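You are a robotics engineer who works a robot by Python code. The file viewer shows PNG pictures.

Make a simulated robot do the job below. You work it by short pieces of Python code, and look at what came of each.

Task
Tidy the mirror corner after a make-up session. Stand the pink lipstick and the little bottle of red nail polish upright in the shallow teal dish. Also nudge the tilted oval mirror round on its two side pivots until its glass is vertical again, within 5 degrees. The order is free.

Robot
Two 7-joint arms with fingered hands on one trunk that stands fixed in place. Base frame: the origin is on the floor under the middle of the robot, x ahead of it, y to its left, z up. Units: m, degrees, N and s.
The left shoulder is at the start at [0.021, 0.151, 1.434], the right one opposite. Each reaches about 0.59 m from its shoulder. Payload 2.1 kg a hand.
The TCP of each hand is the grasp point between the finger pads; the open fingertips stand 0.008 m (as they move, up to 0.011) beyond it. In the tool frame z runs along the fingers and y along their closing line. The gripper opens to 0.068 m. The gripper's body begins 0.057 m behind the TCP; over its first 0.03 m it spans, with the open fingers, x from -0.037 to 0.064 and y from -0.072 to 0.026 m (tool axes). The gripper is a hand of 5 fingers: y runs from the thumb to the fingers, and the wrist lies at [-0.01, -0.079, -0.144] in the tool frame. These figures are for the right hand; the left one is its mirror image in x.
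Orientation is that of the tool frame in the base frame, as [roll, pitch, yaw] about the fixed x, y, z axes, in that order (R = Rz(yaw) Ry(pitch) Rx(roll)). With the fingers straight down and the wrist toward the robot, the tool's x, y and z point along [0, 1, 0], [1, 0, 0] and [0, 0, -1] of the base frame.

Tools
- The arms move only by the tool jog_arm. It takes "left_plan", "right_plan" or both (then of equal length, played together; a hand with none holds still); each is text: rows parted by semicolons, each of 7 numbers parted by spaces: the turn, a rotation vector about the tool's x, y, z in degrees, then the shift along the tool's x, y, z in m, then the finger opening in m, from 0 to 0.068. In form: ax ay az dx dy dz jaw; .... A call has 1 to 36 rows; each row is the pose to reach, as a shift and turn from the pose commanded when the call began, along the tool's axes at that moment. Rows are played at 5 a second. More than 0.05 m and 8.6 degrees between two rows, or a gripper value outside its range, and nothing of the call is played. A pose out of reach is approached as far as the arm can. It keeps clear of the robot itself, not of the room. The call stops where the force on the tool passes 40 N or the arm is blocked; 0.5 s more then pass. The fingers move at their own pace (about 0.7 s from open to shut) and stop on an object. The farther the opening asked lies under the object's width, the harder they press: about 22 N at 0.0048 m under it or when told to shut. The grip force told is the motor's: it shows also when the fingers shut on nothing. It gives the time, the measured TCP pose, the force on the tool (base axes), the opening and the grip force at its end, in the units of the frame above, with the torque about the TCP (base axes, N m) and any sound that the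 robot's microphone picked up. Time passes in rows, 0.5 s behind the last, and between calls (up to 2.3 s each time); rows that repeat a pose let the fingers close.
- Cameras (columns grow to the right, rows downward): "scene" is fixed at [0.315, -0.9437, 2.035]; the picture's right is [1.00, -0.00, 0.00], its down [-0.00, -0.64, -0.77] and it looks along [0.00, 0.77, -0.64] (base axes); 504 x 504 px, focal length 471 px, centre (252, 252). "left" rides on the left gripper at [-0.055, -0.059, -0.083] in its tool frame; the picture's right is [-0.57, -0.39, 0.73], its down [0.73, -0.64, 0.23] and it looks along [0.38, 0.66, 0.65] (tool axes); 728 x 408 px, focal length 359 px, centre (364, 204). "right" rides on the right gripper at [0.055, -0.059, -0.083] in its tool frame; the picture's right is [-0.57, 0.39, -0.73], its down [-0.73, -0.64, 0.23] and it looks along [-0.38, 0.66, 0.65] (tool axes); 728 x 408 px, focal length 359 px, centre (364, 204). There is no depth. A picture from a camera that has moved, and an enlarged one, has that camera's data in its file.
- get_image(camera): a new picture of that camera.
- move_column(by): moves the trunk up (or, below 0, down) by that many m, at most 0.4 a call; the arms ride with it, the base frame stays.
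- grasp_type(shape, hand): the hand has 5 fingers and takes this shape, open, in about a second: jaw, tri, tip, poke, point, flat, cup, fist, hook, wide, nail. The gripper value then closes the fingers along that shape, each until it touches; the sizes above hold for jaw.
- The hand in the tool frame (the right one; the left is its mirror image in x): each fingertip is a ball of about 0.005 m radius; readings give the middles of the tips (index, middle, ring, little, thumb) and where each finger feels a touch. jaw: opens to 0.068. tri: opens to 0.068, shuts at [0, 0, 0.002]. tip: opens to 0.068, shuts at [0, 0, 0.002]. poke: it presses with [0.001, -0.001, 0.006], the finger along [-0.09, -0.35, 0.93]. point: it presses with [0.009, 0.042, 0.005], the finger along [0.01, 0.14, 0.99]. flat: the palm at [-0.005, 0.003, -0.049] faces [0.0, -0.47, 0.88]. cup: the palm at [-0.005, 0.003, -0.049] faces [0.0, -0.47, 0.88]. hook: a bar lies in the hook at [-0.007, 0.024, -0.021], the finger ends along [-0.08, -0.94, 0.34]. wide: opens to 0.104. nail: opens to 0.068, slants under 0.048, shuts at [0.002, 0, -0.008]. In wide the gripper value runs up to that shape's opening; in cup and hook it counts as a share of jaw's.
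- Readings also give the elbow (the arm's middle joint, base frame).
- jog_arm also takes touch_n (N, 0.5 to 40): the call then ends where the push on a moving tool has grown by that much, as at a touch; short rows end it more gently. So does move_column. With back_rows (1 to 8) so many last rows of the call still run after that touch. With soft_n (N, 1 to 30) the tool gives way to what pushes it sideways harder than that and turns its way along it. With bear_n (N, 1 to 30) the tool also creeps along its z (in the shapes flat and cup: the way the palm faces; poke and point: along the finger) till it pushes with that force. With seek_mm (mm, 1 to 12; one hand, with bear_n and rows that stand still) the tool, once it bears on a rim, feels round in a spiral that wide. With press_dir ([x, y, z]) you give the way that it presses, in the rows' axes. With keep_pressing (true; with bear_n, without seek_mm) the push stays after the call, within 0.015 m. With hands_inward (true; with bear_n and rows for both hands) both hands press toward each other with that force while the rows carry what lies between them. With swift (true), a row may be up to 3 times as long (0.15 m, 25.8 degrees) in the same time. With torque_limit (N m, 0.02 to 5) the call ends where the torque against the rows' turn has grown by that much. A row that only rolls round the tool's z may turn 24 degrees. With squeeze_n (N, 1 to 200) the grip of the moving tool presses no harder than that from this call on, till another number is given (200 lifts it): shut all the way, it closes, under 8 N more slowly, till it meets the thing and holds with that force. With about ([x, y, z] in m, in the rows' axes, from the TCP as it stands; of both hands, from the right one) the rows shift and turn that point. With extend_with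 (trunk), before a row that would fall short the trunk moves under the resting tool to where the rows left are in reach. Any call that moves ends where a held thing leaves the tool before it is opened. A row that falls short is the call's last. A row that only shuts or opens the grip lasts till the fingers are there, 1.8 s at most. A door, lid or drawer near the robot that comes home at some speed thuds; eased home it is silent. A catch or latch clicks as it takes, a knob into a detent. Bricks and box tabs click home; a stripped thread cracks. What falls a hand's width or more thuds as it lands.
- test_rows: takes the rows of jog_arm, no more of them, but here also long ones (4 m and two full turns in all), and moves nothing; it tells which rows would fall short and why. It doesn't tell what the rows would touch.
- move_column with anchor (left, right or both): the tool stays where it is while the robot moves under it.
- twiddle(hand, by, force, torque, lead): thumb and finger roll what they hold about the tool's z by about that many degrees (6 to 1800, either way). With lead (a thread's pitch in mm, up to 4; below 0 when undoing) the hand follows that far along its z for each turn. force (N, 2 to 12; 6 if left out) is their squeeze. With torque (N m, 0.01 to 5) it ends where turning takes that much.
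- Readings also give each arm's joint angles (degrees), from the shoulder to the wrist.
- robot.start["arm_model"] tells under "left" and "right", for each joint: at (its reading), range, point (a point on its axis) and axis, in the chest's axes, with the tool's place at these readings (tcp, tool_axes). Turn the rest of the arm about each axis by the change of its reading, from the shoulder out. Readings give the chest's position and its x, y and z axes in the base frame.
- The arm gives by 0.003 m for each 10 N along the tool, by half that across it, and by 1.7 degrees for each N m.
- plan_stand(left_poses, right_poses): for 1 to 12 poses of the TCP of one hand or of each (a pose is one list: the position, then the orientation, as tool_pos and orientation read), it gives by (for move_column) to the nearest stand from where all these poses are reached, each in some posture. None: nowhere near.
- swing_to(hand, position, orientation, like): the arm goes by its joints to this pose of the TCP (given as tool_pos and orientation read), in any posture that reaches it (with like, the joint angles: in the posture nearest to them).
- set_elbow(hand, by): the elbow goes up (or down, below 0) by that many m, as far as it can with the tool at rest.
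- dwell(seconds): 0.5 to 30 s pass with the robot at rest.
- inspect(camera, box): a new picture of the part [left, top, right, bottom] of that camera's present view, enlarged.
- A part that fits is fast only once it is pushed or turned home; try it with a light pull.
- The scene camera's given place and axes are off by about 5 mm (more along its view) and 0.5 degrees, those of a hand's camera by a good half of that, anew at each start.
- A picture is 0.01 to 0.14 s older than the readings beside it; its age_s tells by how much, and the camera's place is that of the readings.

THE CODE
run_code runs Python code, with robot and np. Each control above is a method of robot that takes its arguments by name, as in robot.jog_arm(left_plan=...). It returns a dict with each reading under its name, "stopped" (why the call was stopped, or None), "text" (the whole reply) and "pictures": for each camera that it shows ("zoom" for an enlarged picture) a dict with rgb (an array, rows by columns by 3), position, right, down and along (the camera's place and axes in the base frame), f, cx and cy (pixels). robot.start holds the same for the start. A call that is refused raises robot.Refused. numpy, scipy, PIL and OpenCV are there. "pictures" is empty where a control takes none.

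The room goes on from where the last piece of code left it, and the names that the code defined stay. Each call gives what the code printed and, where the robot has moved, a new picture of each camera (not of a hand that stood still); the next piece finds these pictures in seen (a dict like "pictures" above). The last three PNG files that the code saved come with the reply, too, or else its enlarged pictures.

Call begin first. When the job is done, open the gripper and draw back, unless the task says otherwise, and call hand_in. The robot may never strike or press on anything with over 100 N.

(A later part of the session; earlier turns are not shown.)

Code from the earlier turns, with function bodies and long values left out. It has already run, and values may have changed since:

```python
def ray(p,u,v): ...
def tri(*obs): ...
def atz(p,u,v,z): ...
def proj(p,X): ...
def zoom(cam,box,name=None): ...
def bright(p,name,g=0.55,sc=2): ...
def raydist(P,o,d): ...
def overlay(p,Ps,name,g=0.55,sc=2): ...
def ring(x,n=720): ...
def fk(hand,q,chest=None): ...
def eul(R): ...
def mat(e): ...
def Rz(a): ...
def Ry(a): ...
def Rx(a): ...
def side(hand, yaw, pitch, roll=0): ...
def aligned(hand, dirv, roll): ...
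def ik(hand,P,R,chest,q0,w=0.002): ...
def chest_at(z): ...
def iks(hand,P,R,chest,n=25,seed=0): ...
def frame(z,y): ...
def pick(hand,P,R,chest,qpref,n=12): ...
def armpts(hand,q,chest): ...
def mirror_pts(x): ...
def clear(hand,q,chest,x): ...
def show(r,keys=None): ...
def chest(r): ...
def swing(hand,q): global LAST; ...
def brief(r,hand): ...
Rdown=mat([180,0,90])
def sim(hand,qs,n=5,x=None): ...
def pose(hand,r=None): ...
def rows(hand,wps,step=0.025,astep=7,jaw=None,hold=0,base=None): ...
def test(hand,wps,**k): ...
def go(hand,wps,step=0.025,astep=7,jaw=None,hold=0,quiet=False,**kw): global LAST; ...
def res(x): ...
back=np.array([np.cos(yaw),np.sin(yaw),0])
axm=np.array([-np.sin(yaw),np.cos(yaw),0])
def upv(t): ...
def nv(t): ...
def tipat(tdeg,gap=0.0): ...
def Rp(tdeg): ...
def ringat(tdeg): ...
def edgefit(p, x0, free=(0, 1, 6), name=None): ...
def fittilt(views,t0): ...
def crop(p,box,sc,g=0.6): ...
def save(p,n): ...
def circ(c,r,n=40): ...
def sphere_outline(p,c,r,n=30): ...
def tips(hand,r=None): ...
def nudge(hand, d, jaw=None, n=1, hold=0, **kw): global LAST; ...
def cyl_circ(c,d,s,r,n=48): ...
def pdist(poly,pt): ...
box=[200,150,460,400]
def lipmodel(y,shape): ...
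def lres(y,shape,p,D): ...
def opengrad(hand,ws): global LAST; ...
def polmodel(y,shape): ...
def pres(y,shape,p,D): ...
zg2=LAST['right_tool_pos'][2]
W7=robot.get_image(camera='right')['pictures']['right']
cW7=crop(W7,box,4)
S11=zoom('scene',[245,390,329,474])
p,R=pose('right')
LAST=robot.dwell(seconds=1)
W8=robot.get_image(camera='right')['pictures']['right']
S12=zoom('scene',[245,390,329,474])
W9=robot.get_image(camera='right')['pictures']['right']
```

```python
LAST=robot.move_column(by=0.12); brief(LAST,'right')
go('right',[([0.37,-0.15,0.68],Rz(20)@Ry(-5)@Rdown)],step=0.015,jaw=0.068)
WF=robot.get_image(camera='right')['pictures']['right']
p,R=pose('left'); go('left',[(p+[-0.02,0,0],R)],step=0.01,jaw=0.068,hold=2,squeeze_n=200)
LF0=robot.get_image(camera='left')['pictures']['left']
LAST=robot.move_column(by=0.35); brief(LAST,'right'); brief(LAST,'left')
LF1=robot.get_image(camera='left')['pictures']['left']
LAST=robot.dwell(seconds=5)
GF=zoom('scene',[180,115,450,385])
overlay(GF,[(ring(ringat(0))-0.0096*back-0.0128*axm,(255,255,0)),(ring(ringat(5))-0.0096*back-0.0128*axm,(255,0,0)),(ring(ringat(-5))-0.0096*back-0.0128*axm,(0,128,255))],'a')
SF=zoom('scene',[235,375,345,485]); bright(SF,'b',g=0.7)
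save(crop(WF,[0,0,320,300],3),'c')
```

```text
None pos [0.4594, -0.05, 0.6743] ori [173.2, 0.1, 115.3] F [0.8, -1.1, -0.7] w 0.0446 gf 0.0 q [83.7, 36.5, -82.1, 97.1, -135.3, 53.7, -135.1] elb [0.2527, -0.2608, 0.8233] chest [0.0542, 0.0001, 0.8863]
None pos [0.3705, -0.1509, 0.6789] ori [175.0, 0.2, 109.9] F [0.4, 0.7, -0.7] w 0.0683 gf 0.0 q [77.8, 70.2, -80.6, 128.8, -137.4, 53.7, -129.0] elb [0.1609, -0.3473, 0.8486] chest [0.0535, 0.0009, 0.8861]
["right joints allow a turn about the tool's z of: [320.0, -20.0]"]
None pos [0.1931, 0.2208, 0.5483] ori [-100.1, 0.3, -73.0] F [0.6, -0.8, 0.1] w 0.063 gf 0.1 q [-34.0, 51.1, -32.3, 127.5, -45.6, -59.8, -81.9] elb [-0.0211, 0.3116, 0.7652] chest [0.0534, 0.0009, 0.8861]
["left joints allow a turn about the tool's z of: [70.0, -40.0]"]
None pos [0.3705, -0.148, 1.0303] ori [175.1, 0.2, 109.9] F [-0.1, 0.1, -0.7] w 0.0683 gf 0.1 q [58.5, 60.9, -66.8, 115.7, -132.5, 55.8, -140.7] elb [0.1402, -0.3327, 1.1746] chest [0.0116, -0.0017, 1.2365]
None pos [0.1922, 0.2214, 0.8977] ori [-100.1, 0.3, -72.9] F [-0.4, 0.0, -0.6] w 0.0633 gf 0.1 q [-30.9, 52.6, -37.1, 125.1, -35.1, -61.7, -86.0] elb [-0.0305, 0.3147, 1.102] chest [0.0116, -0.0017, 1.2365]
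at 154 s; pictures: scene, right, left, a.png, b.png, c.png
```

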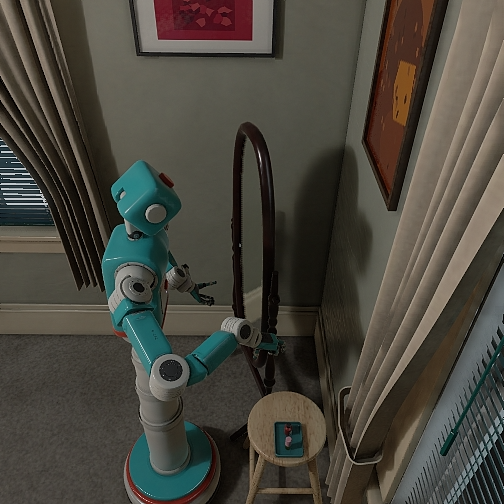

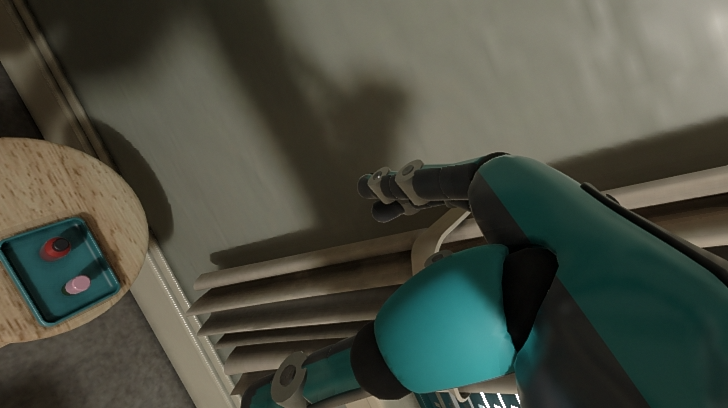

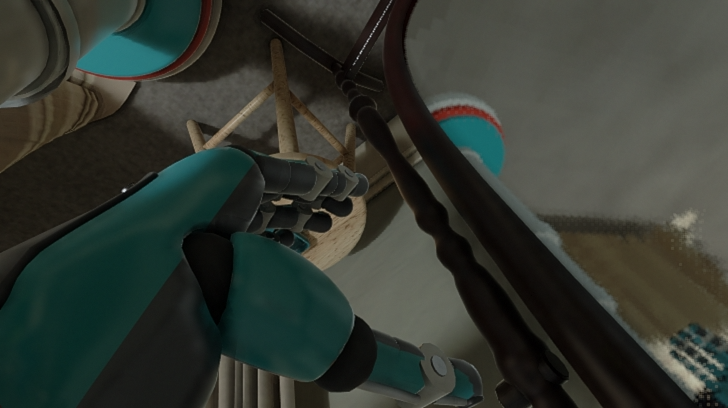

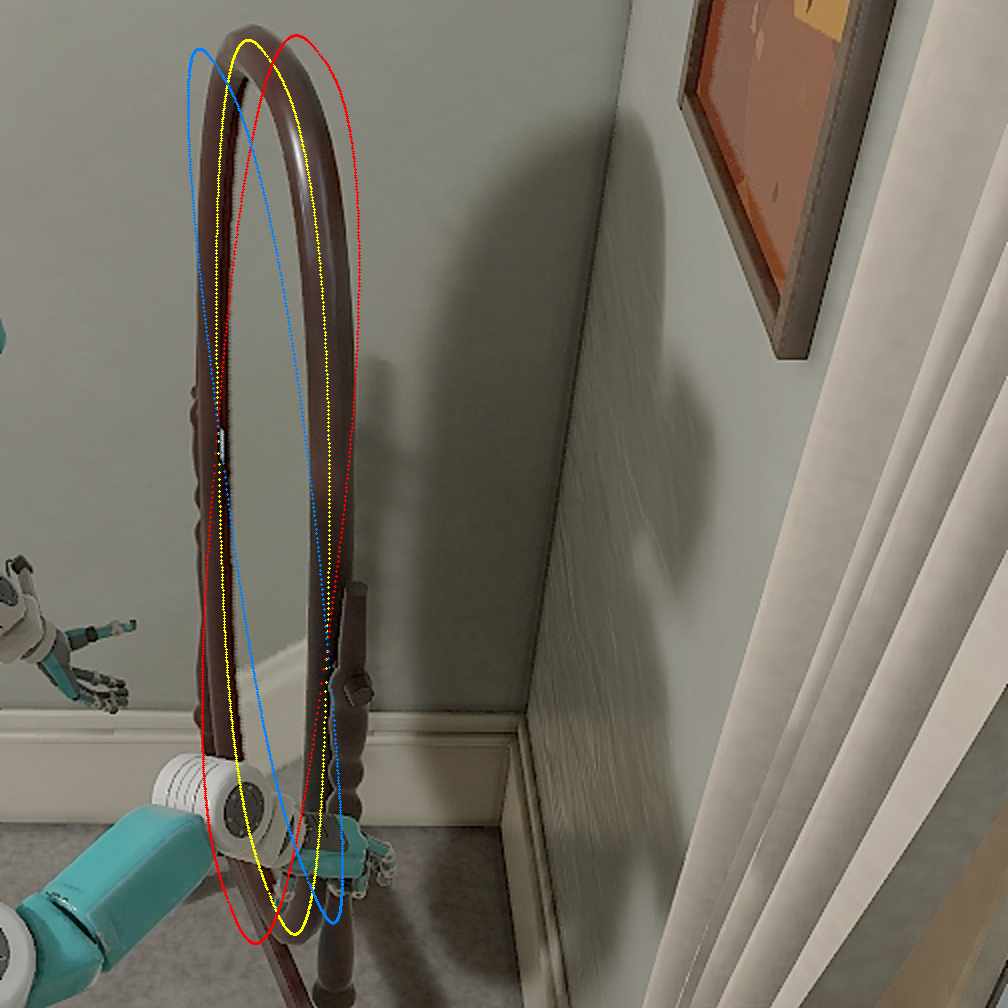

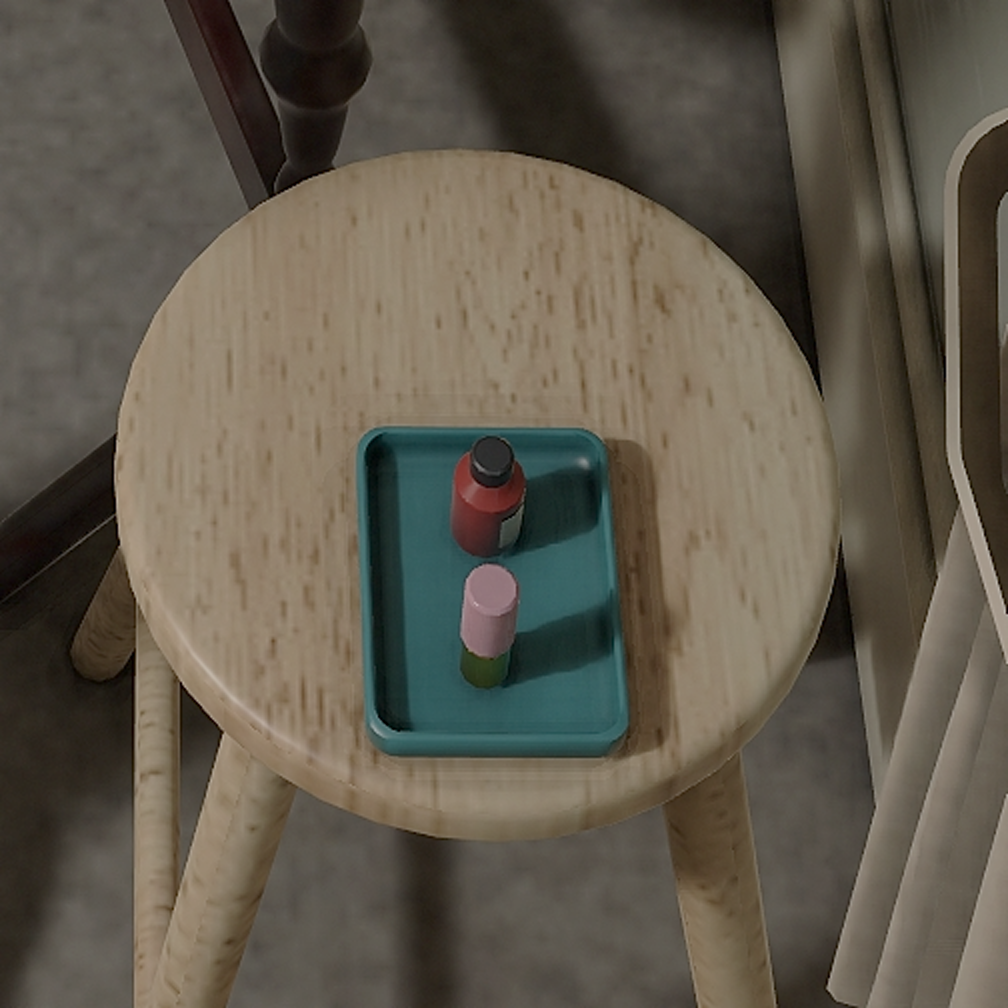

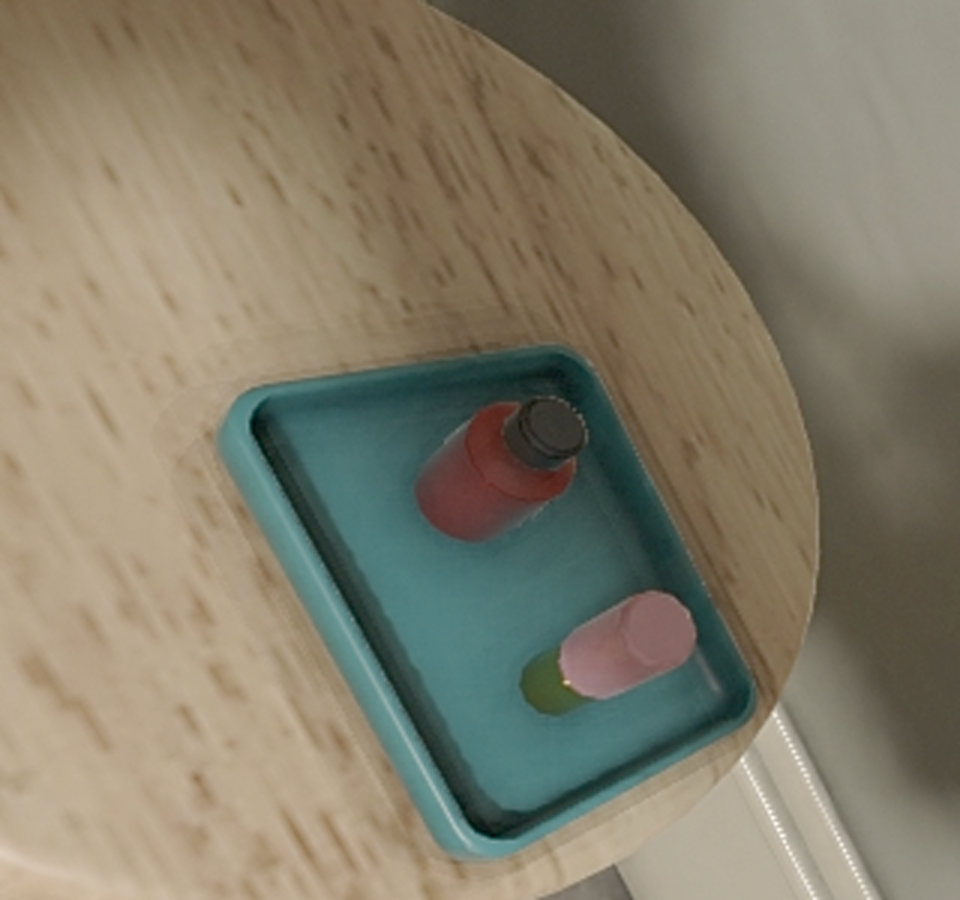

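Request:
hand_in()

```text
Handed in.
```

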